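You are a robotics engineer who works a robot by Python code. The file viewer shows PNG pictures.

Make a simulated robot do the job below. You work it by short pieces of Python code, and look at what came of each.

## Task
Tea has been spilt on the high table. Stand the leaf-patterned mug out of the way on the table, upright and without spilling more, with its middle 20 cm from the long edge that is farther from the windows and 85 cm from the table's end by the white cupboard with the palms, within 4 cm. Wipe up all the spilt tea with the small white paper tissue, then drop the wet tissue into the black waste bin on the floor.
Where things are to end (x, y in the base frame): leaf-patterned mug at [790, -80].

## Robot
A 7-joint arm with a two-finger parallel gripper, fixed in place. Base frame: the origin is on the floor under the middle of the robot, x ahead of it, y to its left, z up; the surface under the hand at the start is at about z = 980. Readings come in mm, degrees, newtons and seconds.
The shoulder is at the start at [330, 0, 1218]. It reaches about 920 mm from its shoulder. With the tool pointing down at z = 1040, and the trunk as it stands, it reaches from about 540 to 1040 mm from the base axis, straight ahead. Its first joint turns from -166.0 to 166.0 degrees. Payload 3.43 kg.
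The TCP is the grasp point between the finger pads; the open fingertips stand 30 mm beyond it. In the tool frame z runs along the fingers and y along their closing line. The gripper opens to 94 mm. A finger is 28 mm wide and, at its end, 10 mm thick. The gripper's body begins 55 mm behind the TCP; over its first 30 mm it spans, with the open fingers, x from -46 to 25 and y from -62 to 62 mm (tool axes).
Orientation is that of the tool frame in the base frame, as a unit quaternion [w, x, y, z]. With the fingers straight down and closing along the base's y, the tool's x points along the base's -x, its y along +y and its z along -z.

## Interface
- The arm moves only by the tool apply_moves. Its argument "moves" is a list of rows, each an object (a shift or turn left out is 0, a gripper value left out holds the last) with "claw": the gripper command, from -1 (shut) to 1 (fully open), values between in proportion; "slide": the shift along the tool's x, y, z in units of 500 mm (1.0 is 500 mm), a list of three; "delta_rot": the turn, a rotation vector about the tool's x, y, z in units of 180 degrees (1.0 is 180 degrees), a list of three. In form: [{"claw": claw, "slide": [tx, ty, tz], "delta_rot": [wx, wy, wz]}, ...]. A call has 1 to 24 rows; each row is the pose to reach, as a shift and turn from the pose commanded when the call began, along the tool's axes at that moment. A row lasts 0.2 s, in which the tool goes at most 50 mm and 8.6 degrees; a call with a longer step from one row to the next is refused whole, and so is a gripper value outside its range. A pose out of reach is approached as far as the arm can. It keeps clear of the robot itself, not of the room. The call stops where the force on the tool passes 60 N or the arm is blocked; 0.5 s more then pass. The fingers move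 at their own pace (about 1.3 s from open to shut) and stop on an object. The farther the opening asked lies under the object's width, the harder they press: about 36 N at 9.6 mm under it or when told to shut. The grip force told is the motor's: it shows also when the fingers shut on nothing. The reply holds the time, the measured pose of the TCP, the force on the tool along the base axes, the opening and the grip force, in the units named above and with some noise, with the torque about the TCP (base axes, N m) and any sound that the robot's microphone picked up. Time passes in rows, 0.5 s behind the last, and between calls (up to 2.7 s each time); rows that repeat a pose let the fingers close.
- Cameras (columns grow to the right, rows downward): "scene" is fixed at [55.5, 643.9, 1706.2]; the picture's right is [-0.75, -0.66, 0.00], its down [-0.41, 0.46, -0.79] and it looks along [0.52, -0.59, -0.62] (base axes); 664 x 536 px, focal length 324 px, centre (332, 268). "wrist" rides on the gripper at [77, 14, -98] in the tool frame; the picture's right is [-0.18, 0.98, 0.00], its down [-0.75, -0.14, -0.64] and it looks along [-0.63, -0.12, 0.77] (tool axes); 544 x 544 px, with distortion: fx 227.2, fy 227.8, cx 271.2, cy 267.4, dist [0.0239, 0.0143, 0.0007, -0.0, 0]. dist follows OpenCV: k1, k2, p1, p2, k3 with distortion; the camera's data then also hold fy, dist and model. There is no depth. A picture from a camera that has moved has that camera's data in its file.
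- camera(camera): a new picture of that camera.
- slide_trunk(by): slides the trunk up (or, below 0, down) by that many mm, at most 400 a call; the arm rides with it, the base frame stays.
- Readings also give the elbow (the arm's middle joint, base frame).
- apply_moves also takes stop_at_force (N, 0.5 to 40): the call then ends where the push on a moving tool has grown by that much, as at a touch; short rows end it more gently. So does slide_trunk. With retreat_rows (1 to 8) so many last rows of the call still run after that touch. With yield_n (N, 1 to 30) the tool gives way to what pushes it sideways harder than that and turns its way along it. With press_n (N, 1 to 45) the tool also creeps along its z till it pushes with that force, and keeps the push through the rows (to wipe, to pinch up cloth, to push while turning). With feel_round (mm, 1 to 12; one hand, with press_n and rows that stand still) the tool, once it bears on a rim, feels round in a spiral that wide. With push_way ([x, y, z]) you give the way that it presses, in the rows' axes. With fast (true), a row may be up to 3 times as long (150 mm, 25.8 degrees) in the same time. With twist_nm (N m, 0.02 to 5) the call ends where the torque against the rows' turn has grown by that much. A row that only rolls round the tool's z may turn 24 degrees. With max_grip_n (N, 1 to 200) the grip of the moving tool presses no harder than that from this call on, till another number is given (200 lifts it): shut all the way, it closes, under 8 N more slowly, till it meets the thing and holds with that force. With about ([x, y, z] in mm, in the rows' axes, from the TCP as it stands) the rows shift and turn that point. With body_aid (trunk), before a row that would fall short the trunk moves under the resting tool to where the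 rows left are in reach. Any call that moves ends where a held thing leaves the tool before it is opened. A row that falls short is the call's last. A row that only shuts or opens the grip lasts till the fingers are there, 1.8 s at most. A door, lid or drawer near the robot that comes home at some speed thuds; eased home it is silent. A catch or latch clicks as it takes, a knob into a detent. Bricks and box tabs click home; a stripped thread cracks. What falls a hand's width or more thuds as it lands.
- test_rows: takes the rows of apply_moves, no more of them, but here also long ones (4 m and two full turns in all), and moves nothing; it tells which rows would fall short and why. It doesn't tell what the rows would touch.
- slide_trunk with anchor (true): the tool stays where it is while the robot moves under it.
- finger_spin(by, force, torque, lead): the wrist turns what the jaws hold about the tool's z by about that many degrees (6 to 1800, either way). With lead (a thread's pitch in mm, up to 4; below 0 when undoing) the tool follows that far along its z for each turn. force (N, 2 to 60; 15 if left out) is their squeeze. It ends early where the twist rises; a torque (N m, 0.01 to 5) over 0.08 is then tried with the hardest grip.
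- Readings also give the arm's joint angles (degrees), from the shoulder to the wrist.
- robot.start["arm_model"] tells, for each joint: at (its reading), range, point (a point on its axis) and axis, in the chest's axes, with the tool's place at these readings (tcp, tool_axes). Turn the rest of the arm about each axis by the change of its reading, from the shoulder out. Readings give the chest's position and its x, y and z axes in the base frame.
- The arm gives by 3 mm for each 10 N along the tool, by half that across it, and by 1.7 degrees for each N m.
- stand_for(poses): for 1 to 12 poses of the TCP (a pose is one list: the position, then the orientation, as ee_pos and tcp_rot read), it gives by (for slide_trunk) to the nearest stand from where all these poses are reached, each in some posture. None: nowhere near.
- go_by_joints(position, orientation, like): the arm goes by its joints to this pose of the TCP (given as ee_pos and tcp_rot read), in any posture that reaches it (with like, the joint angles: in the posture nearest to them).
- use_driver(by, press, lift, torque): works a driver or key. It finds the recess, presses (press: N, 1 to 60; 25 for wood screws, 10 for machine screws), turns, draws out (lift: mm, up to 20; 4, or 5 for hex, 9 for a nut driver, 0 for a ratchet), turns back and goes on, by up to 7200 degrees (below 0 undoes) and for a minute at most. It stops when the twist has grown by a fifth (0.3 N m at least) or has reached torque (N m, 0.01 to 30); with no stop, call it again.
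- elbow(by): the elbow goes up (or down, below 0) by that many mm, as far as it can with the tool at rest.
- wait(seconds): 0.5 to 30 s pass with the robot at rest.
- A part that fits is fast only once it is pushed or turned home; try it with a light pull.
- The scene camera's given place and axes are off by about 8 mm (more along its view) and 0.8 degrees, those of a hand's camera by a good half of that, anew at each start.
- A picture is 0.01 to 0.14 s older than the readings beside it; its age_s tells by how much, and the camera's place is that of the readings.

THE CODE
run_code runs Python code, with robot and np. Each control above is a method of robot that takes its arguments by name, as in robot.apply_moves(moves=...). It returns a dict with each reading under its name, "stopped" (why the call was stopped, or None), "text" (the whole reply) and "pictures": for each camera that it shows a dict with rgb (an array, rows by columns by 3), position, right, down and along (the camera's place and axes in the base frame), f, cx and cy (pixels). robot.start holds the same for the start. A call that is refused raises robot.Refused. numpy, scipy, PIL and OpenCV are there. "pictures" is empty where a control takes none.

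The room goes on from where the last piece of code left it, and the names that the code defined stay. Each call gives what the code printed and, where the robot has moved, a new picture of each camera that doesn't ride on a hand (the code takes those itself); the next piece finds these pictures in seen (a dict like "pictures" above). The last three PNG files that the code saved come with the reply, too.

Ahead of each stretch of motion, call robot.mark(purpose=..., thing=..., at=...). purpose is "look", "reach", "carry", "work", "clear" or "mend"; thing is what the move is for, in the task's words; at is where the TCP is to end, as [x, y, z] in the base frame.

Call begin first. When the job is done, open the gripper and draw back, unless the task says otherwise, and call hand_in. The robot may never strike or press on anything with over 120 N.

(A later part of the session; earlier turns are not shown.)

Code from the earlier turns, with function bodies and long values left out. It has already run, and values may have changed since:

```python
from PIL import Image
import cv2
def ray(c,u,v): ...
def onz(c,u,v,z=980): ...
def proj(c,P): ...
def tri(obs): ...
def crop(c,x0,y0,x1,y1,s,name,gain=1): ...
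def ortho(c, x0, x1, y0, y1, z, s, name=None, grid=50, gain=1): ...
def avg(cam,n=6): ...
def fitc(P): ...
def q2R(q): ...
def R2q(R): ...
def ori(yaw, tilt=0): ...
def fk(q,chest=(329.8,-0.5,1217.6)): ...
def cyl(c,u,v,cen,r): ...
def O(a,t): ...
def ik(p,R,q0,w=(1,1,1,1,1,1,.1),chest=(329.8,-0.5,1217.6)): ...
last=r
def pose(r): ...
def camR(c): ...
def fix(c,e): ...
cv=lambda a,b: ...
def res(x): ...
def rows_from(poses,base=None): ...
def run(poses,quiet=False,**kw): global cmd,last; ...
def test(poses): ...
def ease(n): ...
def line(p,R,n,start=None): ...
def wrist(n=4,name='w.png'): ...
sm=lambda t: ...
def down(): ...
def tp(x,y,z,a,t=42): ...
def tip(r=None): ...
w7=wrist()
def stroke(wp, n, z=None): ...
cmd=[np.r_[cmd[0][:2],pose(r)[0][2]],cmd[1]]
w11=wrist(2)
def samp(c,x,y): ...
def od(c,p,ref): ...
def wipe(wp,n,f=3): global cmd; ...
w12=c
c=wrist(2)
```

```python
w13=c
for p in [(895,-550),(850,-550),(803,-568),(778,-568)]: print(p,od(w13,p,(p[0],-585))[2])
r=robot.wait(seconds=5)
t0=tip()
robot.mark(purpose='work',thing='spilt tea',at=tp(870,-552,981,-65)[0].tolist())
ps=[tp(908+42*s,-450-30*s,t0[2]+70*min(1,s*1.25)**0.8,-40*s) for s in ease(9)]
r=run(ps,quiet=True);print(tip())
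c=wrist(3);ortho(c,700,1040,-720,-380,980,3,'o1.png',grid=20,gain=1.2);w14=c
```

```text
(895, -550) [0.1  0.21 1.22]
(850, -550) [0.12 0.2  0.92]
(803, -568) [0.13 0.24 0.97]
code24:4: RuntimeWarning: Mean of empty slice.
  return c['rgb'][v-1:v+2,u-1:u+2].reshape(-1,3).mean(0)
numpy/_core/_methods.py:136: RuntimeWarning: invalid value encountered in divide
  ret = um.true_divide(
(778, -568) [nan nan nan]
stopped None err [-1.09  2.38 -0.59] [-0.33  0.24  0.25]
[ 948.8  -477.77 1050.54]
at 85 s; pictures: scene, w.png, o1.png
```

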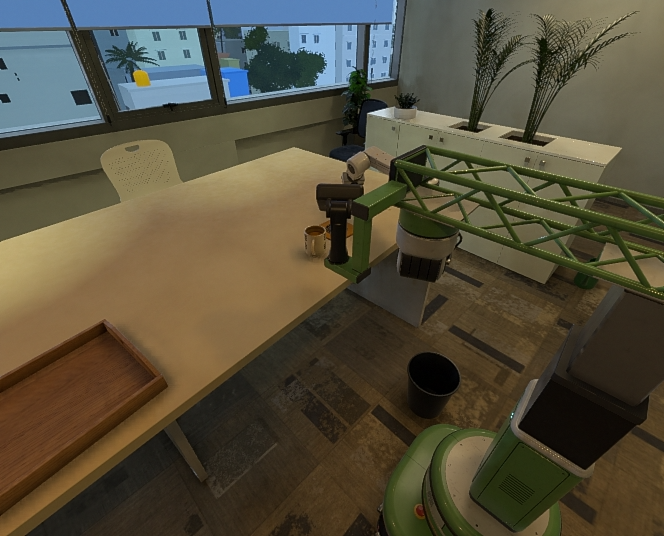

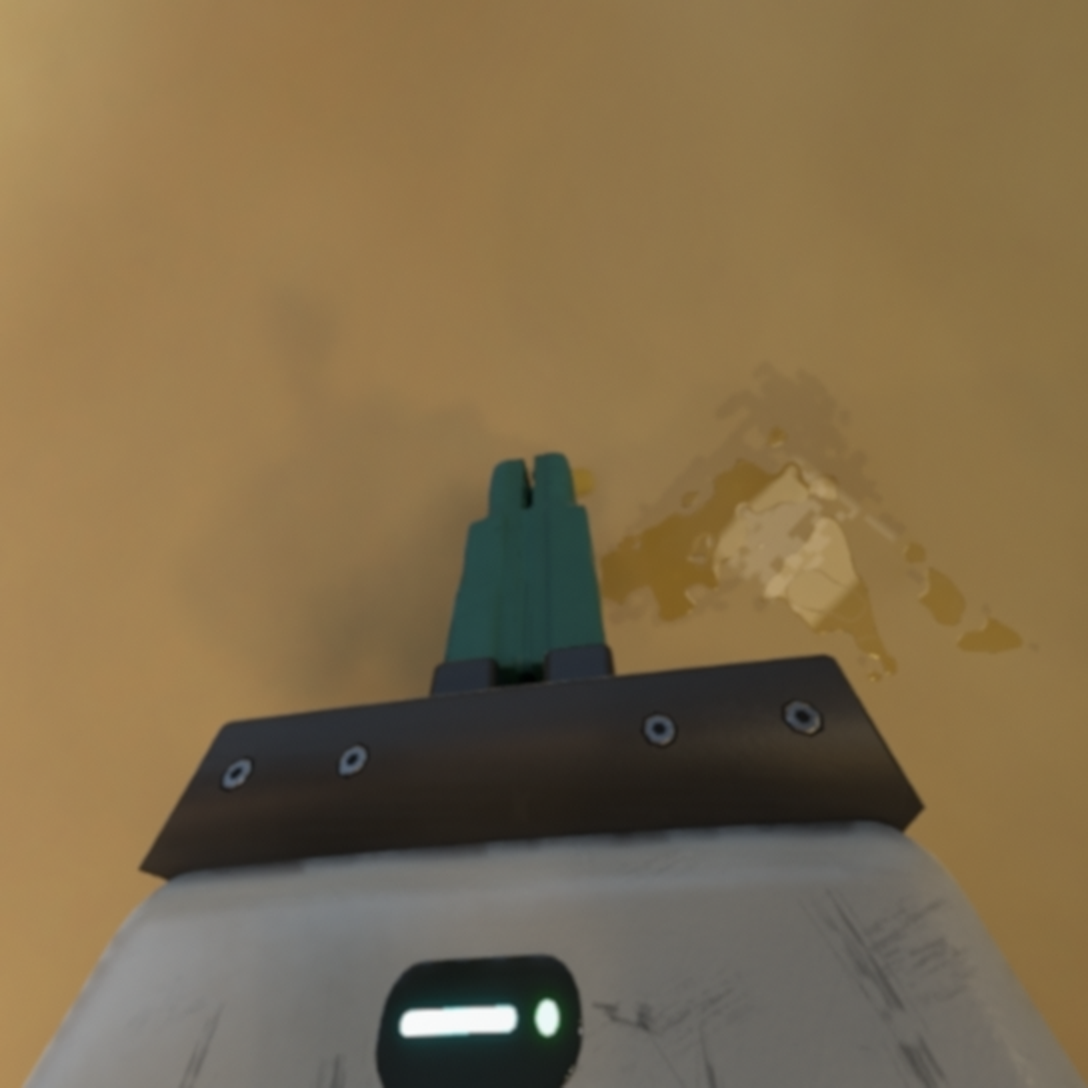

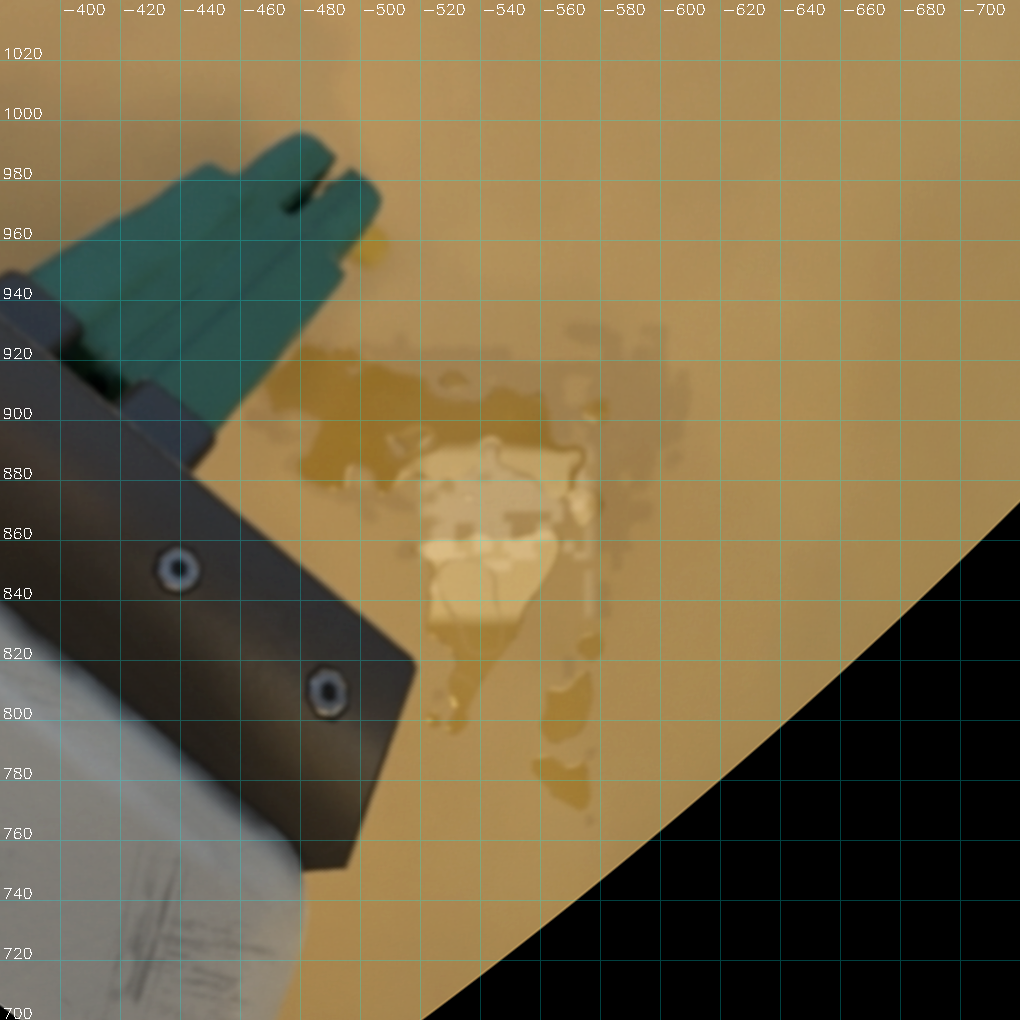

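```python
cmd=[pose(last)[0],cmd[1]]
t0=tip()
t1=np.array([884,-505,983.])
ps=[]
for s in ease(10):
    p=t0+(t1-t0)*s; p[2]=t0[2]+(t1[2]-t0[2])*s**1.5
    ps.append(tp(*p,-40-10*s))
r=run(ps,quiet=True);print(tip())
c=wrist(2,None);ortho(c,760,980,-620,-400,980,4.5,'o0.png',grid=20,gain=1.2)
wipe([(884,-505,-50),(882,-530,-35)],24,2)
c=wrist(2,None);ortho(c,760,980,-620,-400,980,4.5,'o1.png',grid=20,gain=1.2)
r=robot.wait(seconds=8)
c=wrist(2,None);ortho(c,760,980,-620,-400,980,4.5,'o2.png',grid=20,gain=1.2)
```

```text
stopped None err [ 0.32 -1.11 -0.86] [-0.19 -0.02  0.29]
[ 884.36 -506.18  982.16]
stopped None err [ 0.52 -1.55 -1.36] [-0.2   0.18  0.24]
92.9 [ 882.45 -531.62  981.63] [0.1, 0.6, 1.0] 1.7
at 101 s; pictures: scene, o0.png, o1.png, o2.png
```

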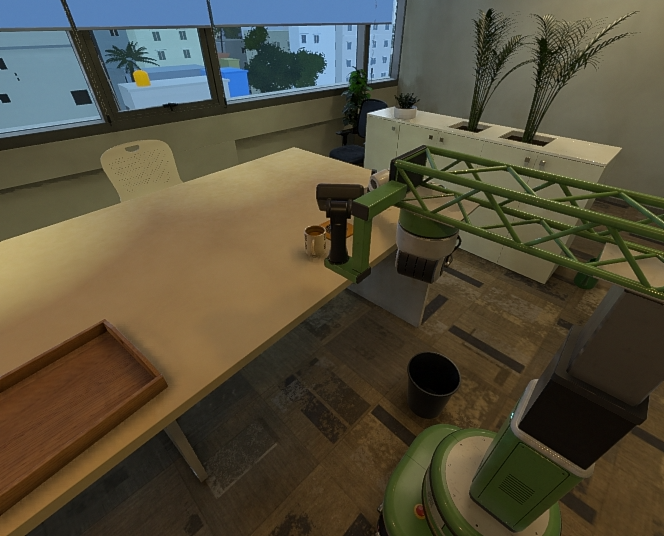

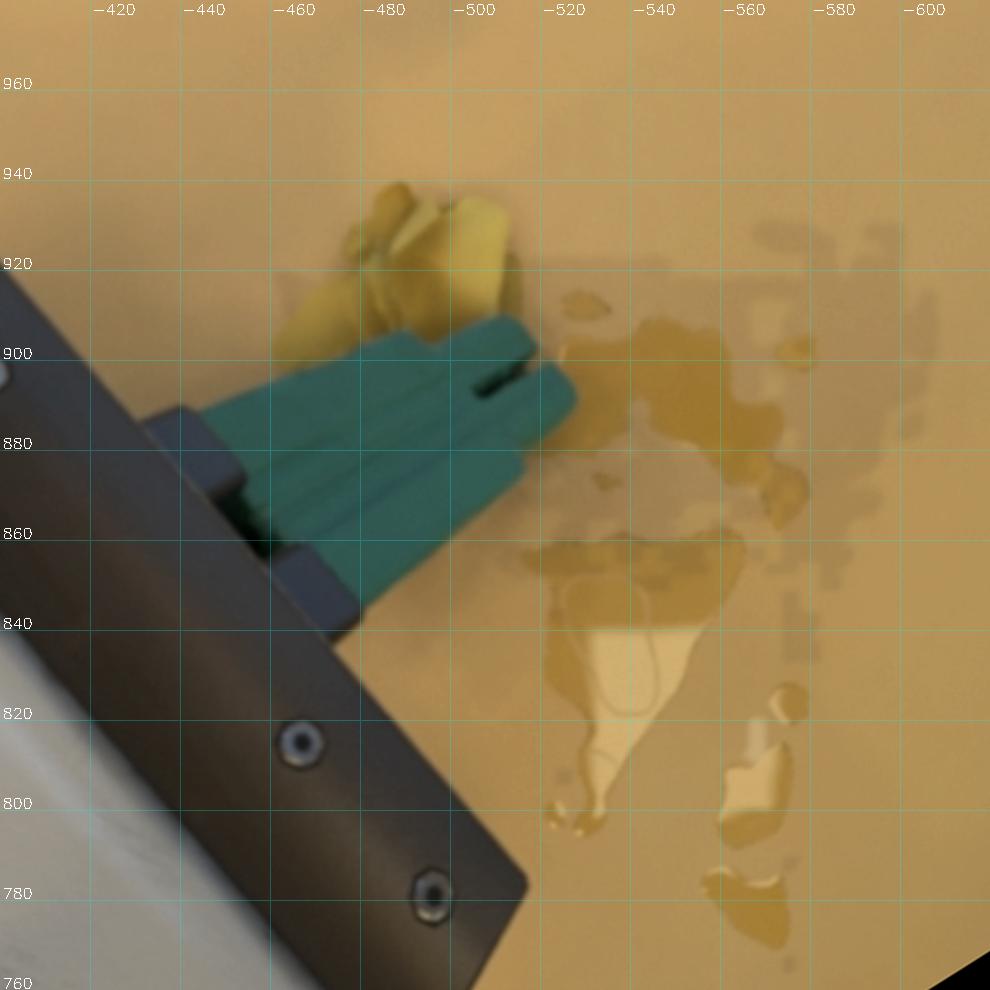

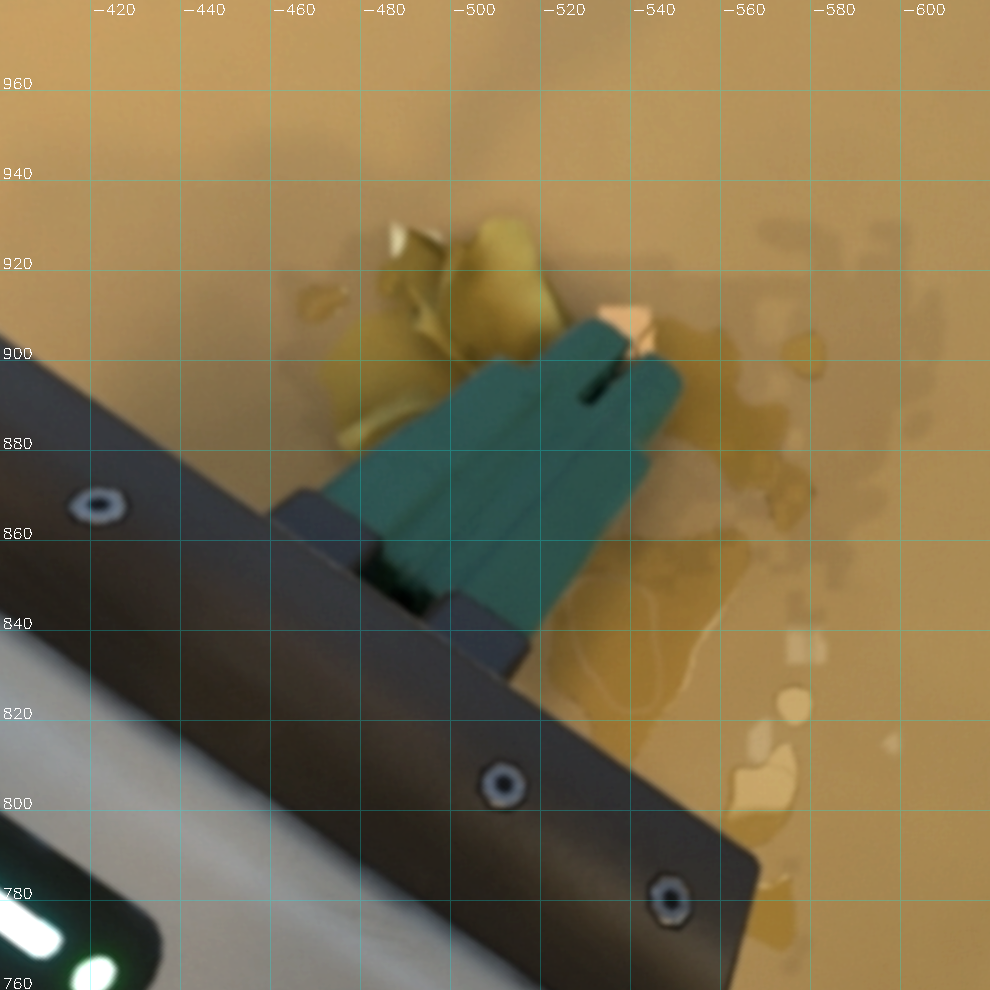

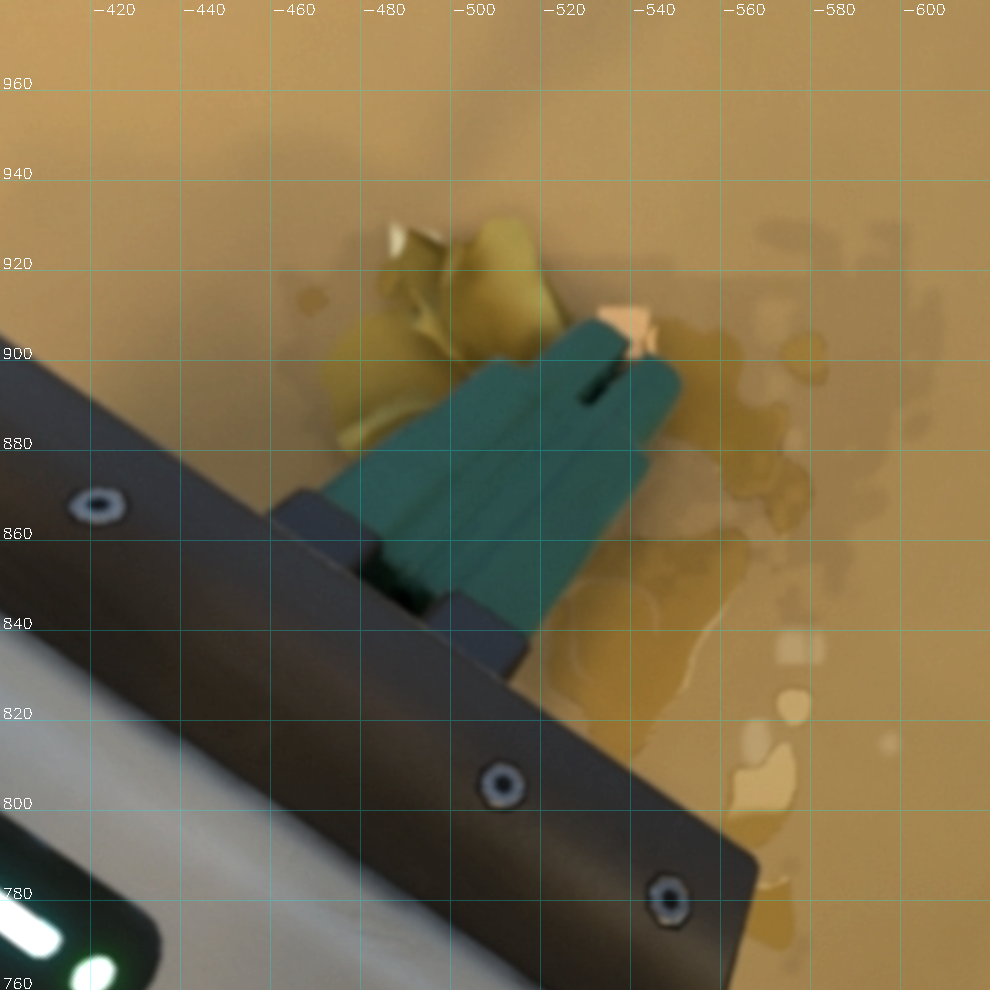

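```python
wipe([(882,-530,-35),(880,-558,-30),(872,-584,-35)],24,2)
c=wrist(2);ortho(c,760,980,-660,-440,980,4.5,'o1.png',grid=20,gain=1.2)
```

```text
stopped None err [-0.68 -1.65 -1.1 ] [-0.16 -0.06  0.3 ]
106.1 [ 871.38 -585.69  980.56] [0.5, 1.7, 1.2] 1.7
at 106 s; pictures: scene, w.png, o1.png
```

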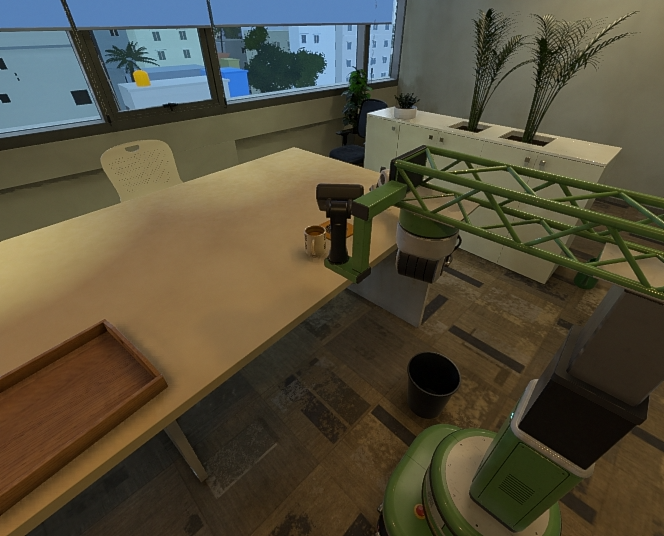

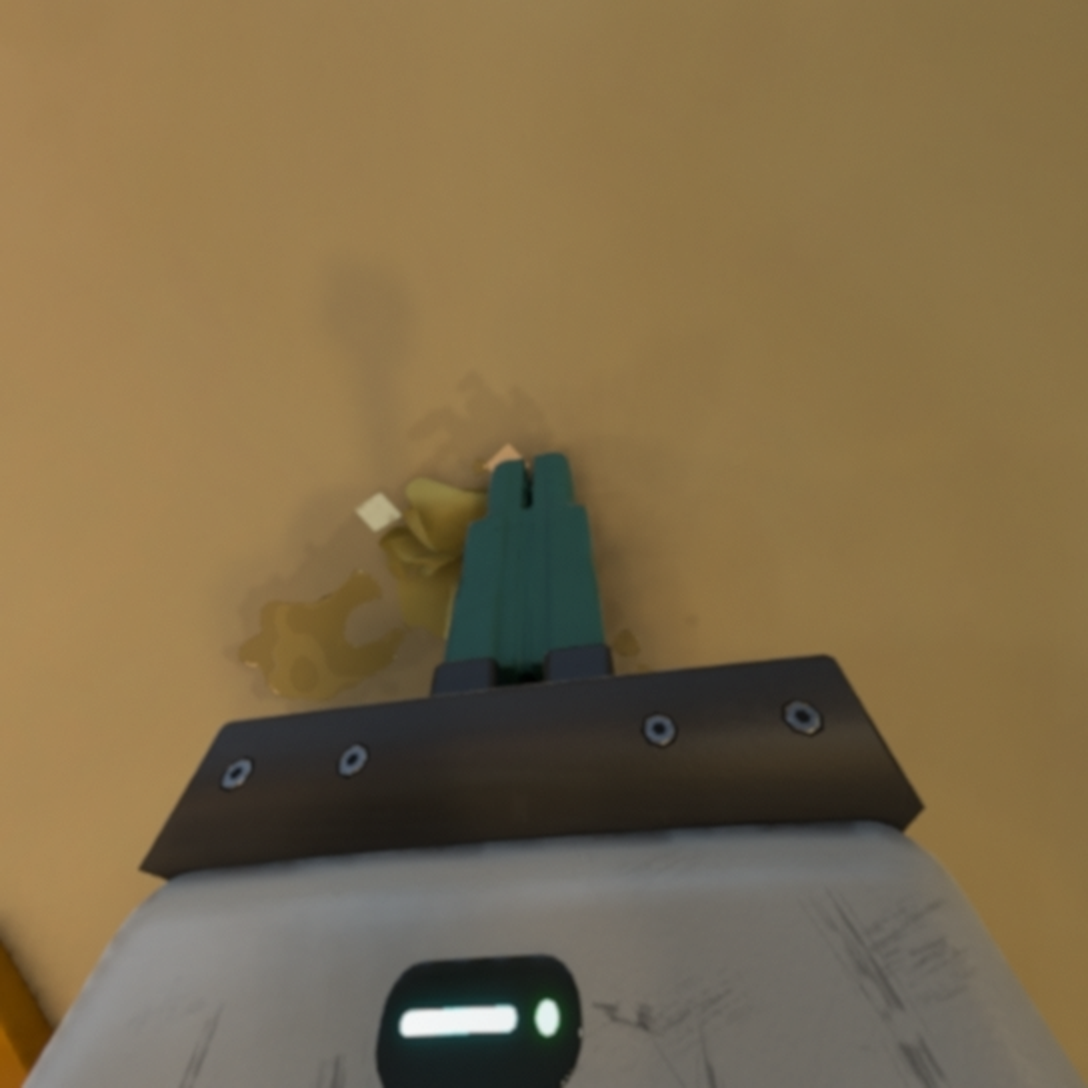

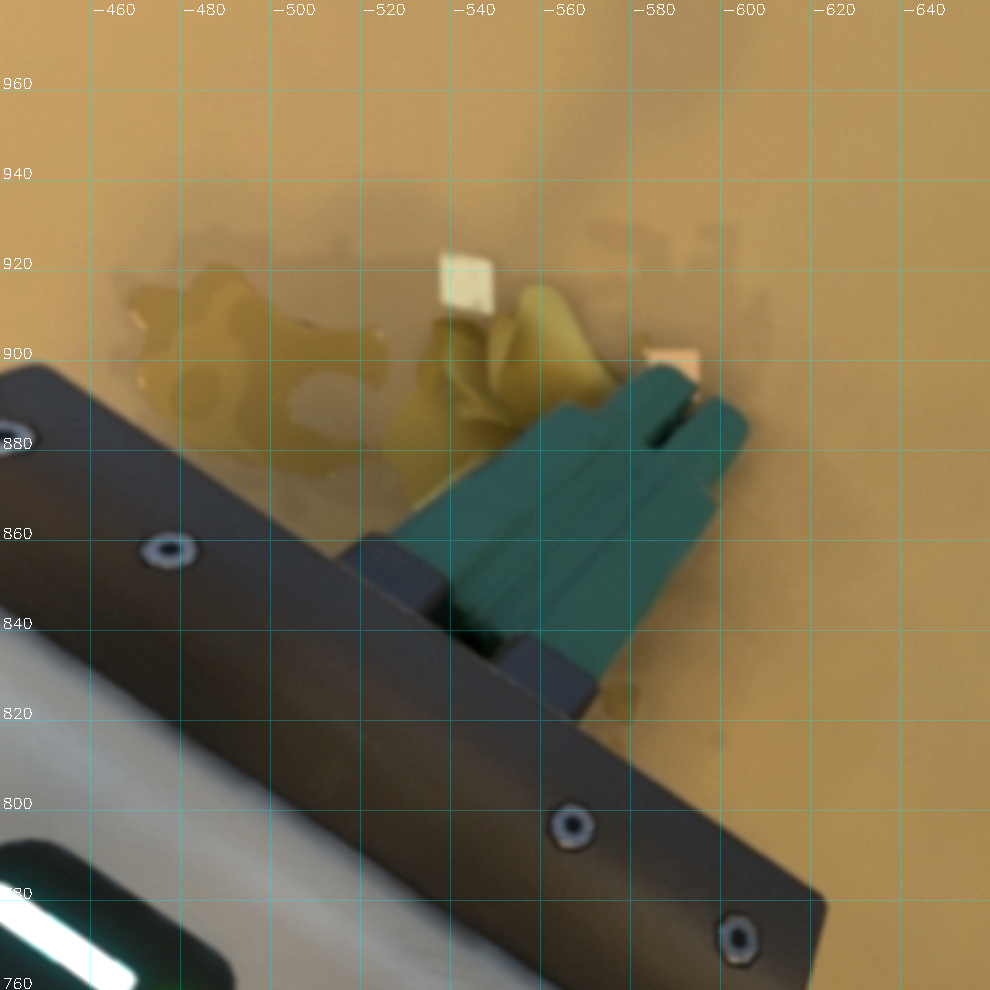

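```python
w15=c
def tint(c,x0=740,x1=980,y0=-650,y1=-430,s=2):
    raw=ortho(c,x0,x1,y0,y1,980,s).astype(float)
    raw=cv2.GaussianBlur(raw,(0,0),1.5)
    t=-2.2*np.log(np.maximum(raw[...,2],1)/np.maximum(raw[...,0],1))
    return t,raw
def tmap(cs,name,vmax=2.0):
    ims=[]
    for c in cs:
        t,raw=tint(c)
        m=(raw[...,0]>125)&(t>1.2)&(t<1.75)
        bg=np.median(t[m]);d=t-bg
        print('bg %.2f'%bg,'vol',int(d[d>0.25].sum()/4),'area',int((d>0.25).sum()/4))
        im=cv2.applyColorMap(np.clip((d+0.3)/(vmax+.3)*255,0,255).astype(np.uint8),cv2.COLORMAP_TURBO)[...,::-1].copy()
        for x in range(760,980,40): cv2.putText(im,str(x),(0,(980-x)*2+4),0,0.4,(255,255,255),1)
        for y in range(-640,-440,40): cv2.putText(im,str(y),((-430-y)*2-18,10),0,0.4,(255,255,255),1)
        ims.append(im)
    while len(ims)%3: ims.append(ims[0]*0)
    Image.fromarray(np.vstack([np.hstack(ims[i:i+3]) for i in range(0,len(ims),3)])).save(name)
tmap([w7,w11,w12,w13,w14,w15],'t.png',3)
```

```text
bg 1.55 vol 25151 area 5671
bg 1.48 vol 14800 area 12898
bg 1.56 vol 6066 area 6679
bg 1.51 vol 4535 area 5951
bg 1.55 vol 3156 area 3979
bg 1.49 vol 1881 area 2757
at 106 s; pictures: t.png
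```

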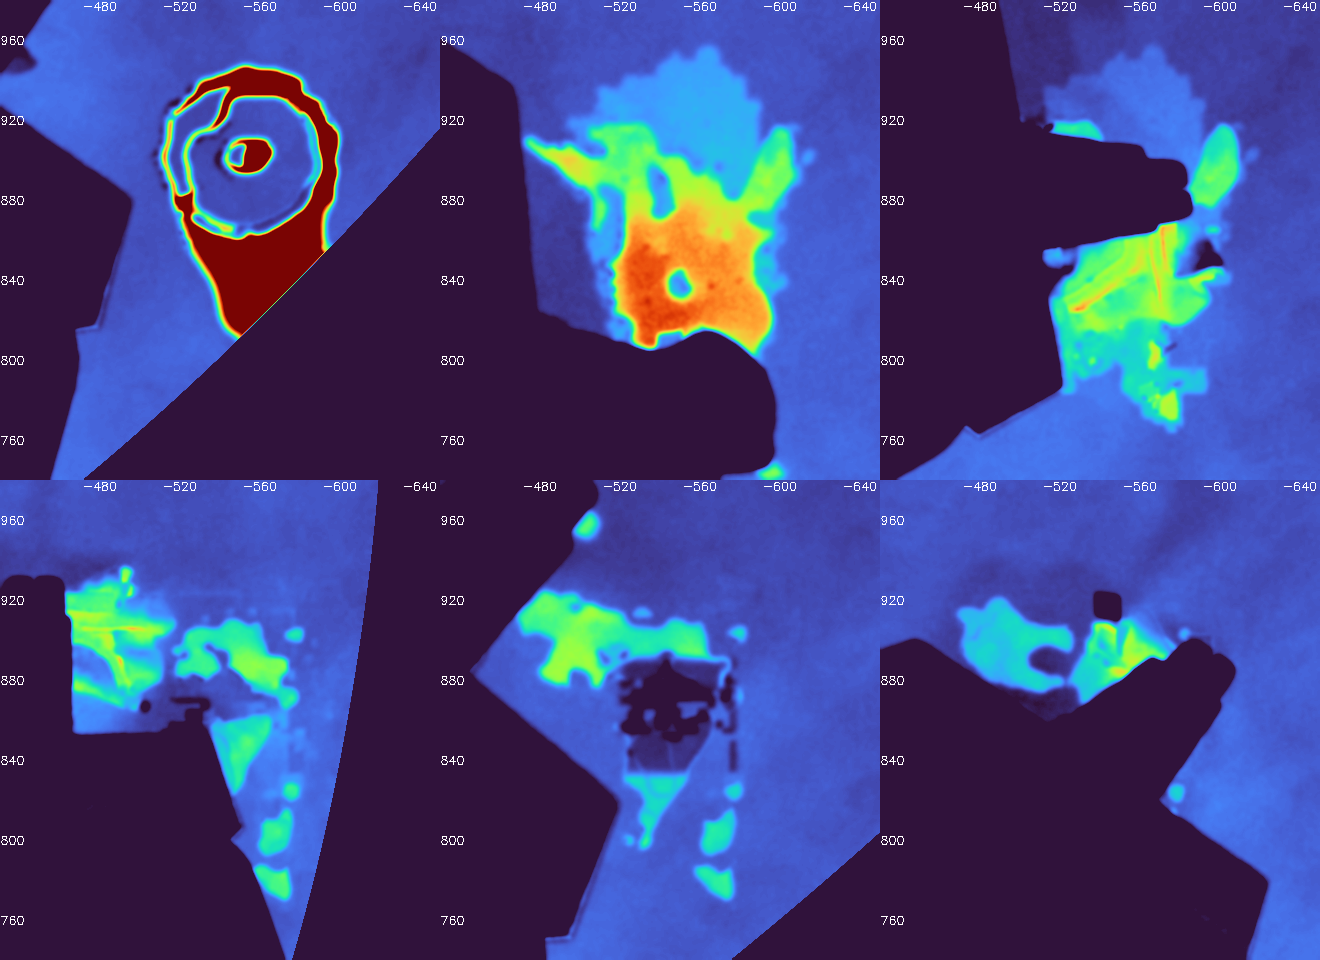

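```python
robot.mark(purpose='work',thing='spilt tea',at=tp(735,-572,981,-80)[0].tolist())
wipe([(872,-584,-35),(858,-580,-55),(840,-558,-80),(812,-542,-95)],24,2)
c=wrist(2,None);ortho(c,720,960,-660,-420,980,4,'o0.png',grid=20,gain=1.2);w16=c
wipe([(812,-542,-95),(790,-545,-85),(770,-562,-72),(755,-571,-72)],24,2)
c=wrist(2,None);ortho(c,720,960,-660,-420,980,4,'o1.png',grid=20,gain=1.2);w17=c
tmap([w14,w16,w17],'t.png')
```

```text
stopped None err [-0.44 -1.93  0.6 ] [-0.13 -0.02  0.41]
111.4 [ 811.64 -544.01  981.16] [1.4, 0.0, 1.6] 1.8
stopped None err [ 1.19 -1.8   0.8 ] [-0.11 -0.21  0.12]
116.7 [ 756.32 -572.85  981.97] [1.8, 0.8, 1.6] 1.7
bg 1.55 vol 3156 area 3979
bg 1.51 vol 2770 area 4277
bg 1.48 vol 3954 area 6071
at 117 s; pictures: scene, o0.png, o1.png, t.png
```

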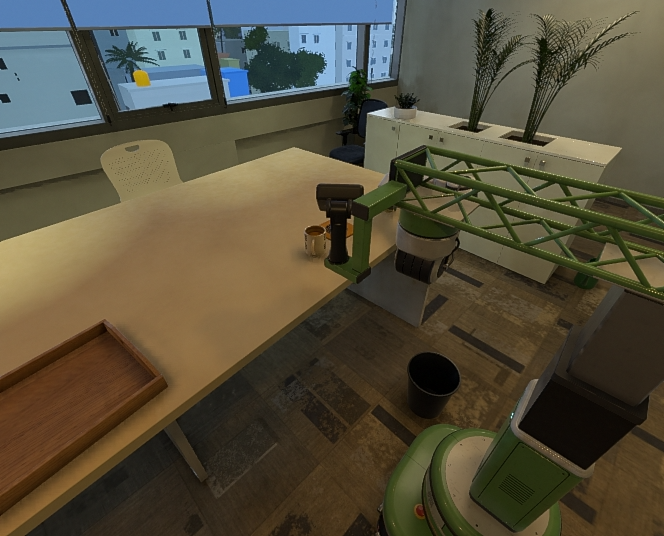

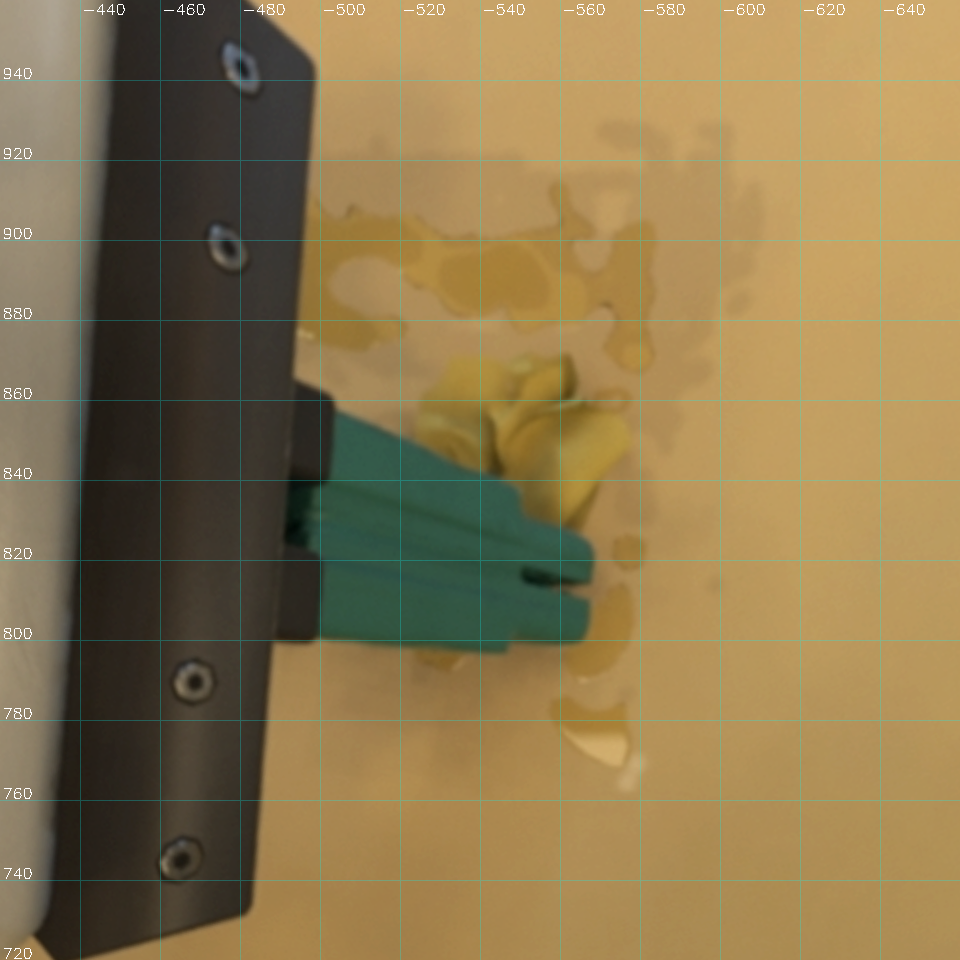

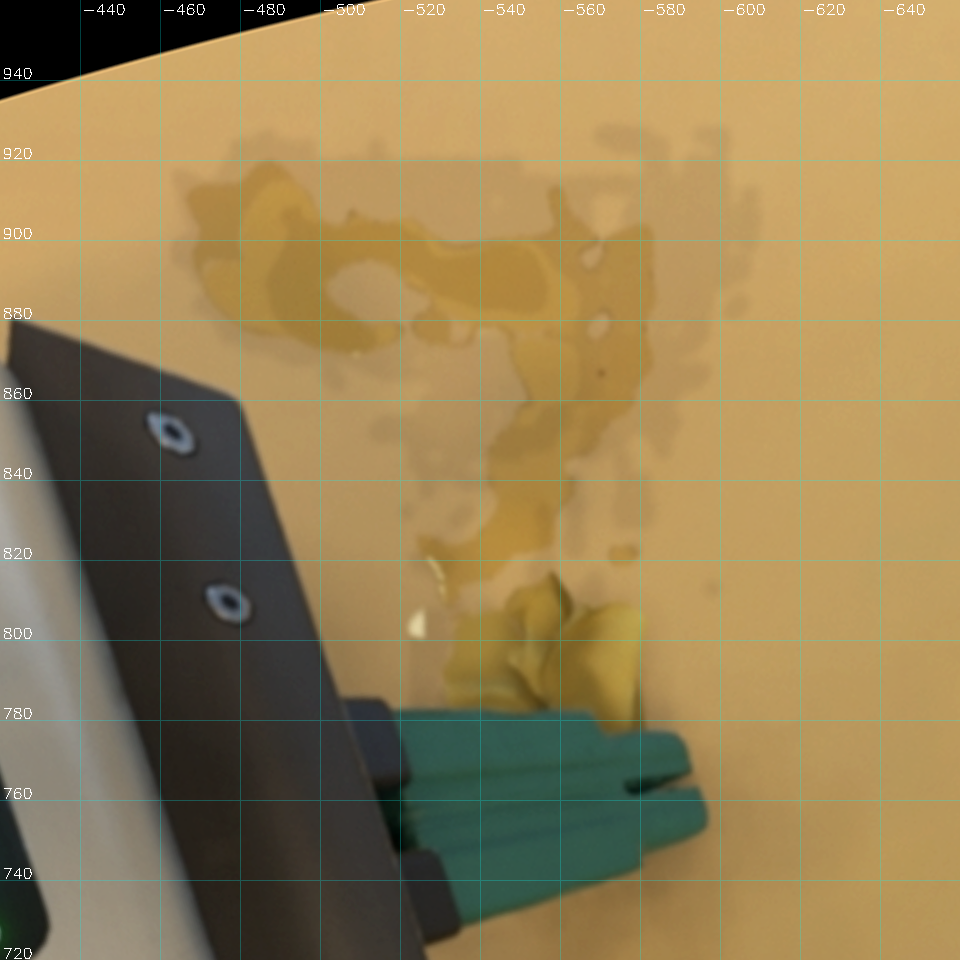

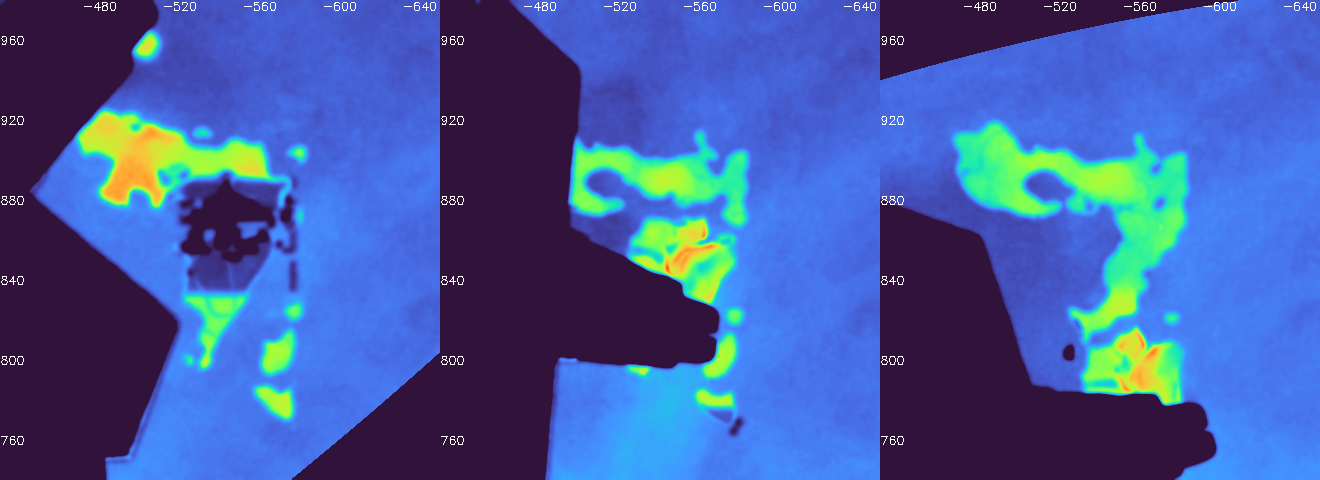

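```python
r=robot.wait(seconds=10)
c=wrist(2,None);w18=c
cmd=[pose(r)[0],cmd[1]]
t0=tip(r)
robot.mark(purpose='work',thing='spilt tea',at=tp(835,-548,983,-72)[0].tolist())
ps=[tp(t0[0]+(832-t0[0])*s**1.5,t0[1]+(-548-t0[1])*s**1.5,t0[2]+68*(1-(1-s)**1.6),-72) for s in ease(8)]
r=run(ps,quiet=True);print(tip())
c=wrist(3);ortho(c,720,960,-660,-420,980,4,'o1.png',grid=20,gain=1.2);w19=c
tmap([w17,w18,w19],'t.png')
```

```text
stopped None err [-0.31  1.9  -1.33] [-0.11 -0.21  0.12]
[ 831.82 -546.15 1048.67]
bg 1.48 vol 3954 area 6071
bg 1.48 vol 3998 area 6183
bg 1.50 vol 2044 area 3596
at 130 s; pictures: scene, w.png, o1.png, t.png
```

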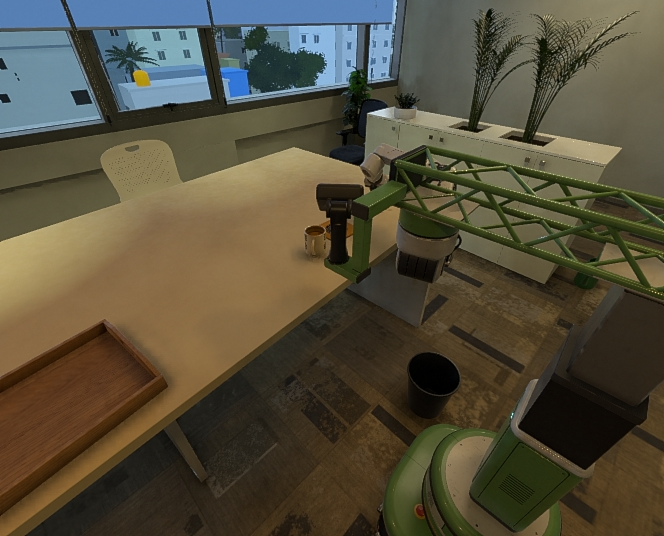

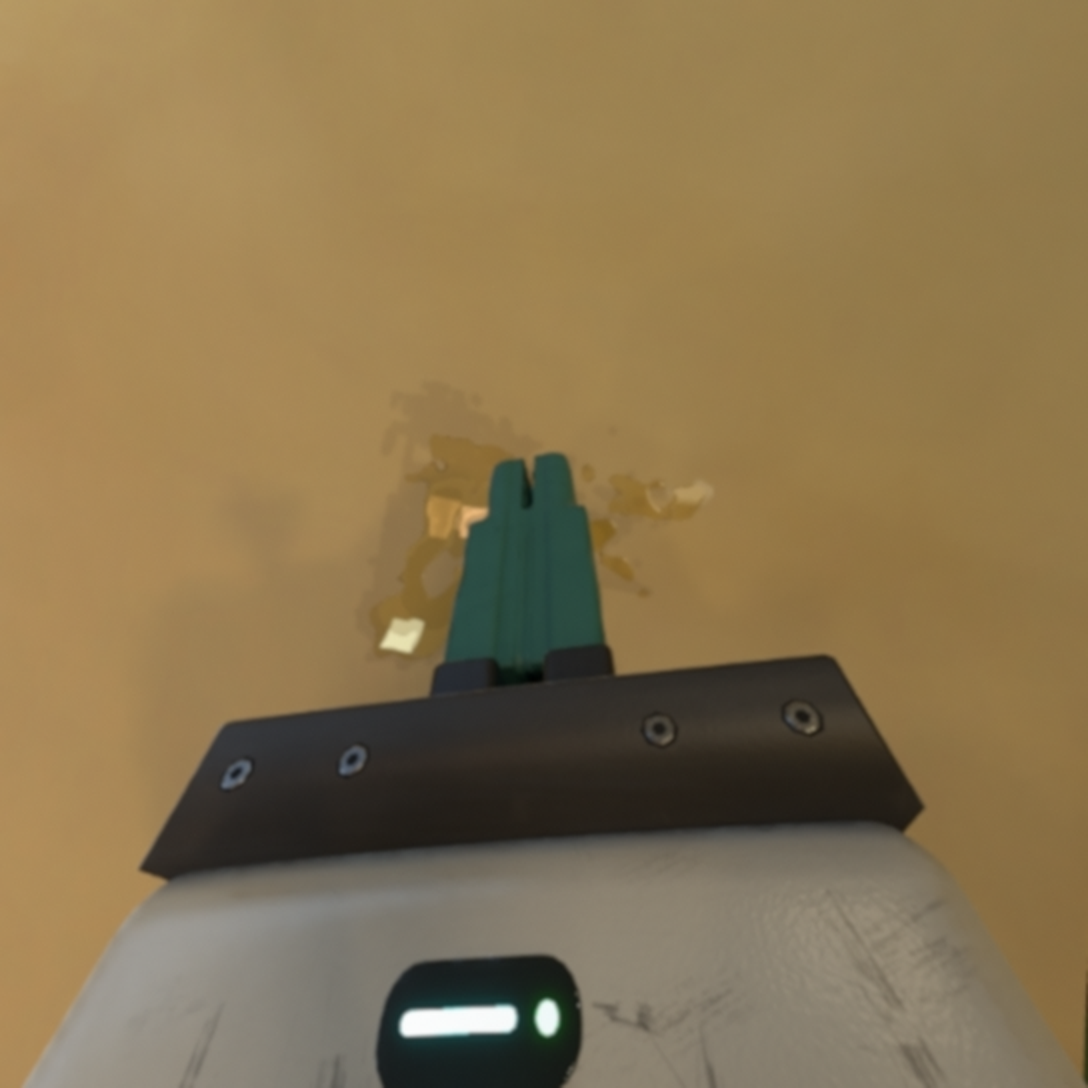

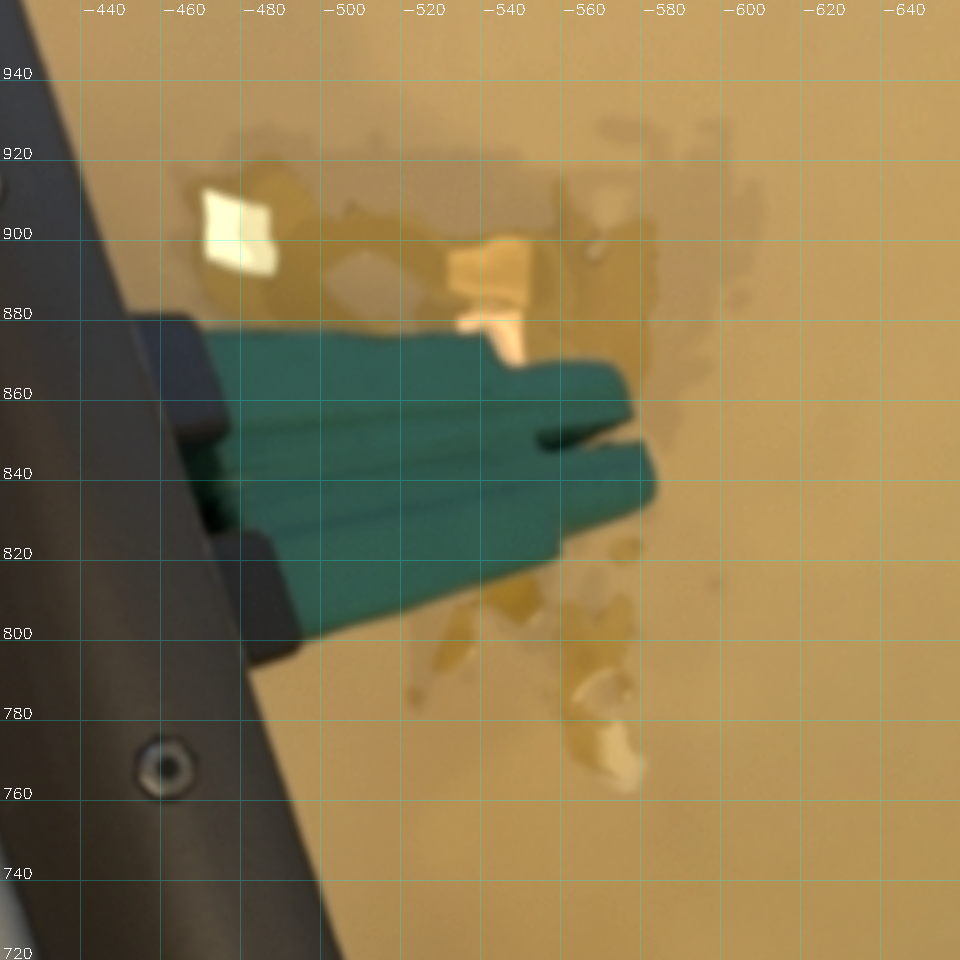

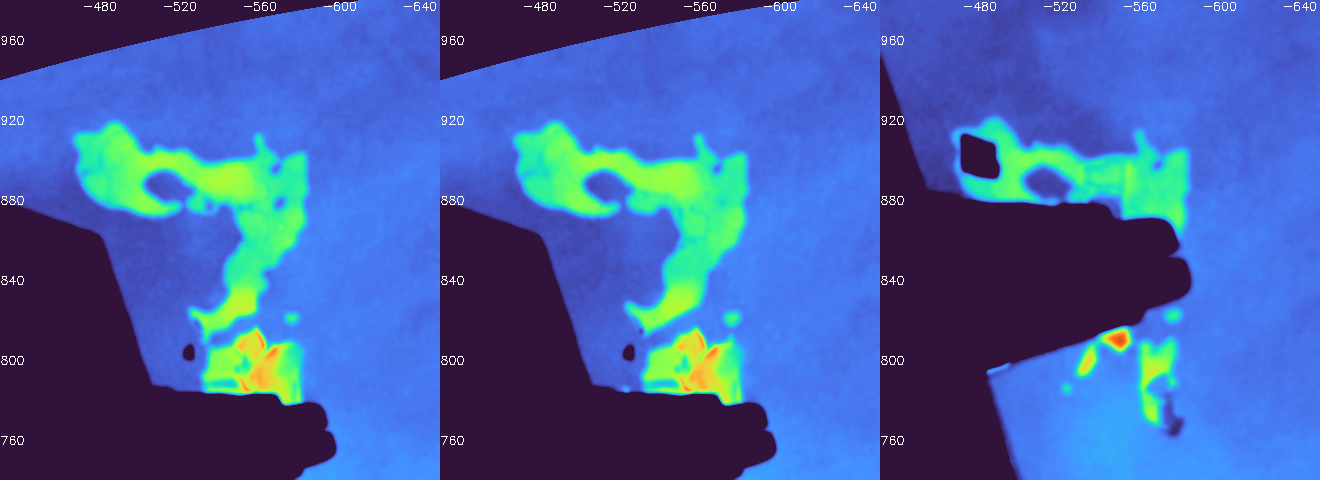

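```python
cmd=[pose(last)[0],cmd[1]]
t0=tip()
t1=np.array([826,-538,992.])
ps=[tp(*(t0+(t1-t0)*s),-72+22*s,42-18*s) for s in ease(8)]
test(ps)
r=run(ps,quiet=True);print(tip(),r['wrist_force'])
p,R=cmd
r=run([(p,R)]*10,quiet=True,press_n=4,push_way=down());print(tip(),r['wrist_force'],r['grip_width'])
cmd=[np.r_[cmd[0][:2],pose(r)[0][2]],cmd[1]]
c=wrist(3);ortho(c,720,960,-660,-420,980,4,'o1.png',grid=20,gain=1.2);w20=c
```

```text
every row is in reach
stopped None err [ 0.12 -0.45 -1.  ] [-0.37  0.12  0.1 ]
[ 826.06 -538.66  991.  ] [-0.1, -1.5, -0.1]
stopped None err [-2.38 -0.35 -8.1 ] [-0.47 -0.11  0.07]
[ 823.69 -538.62  983.9 ] [0.3, 0.3, 4.1] 1.7
at 134 s; pictures: scene, w.png, o1.png
```

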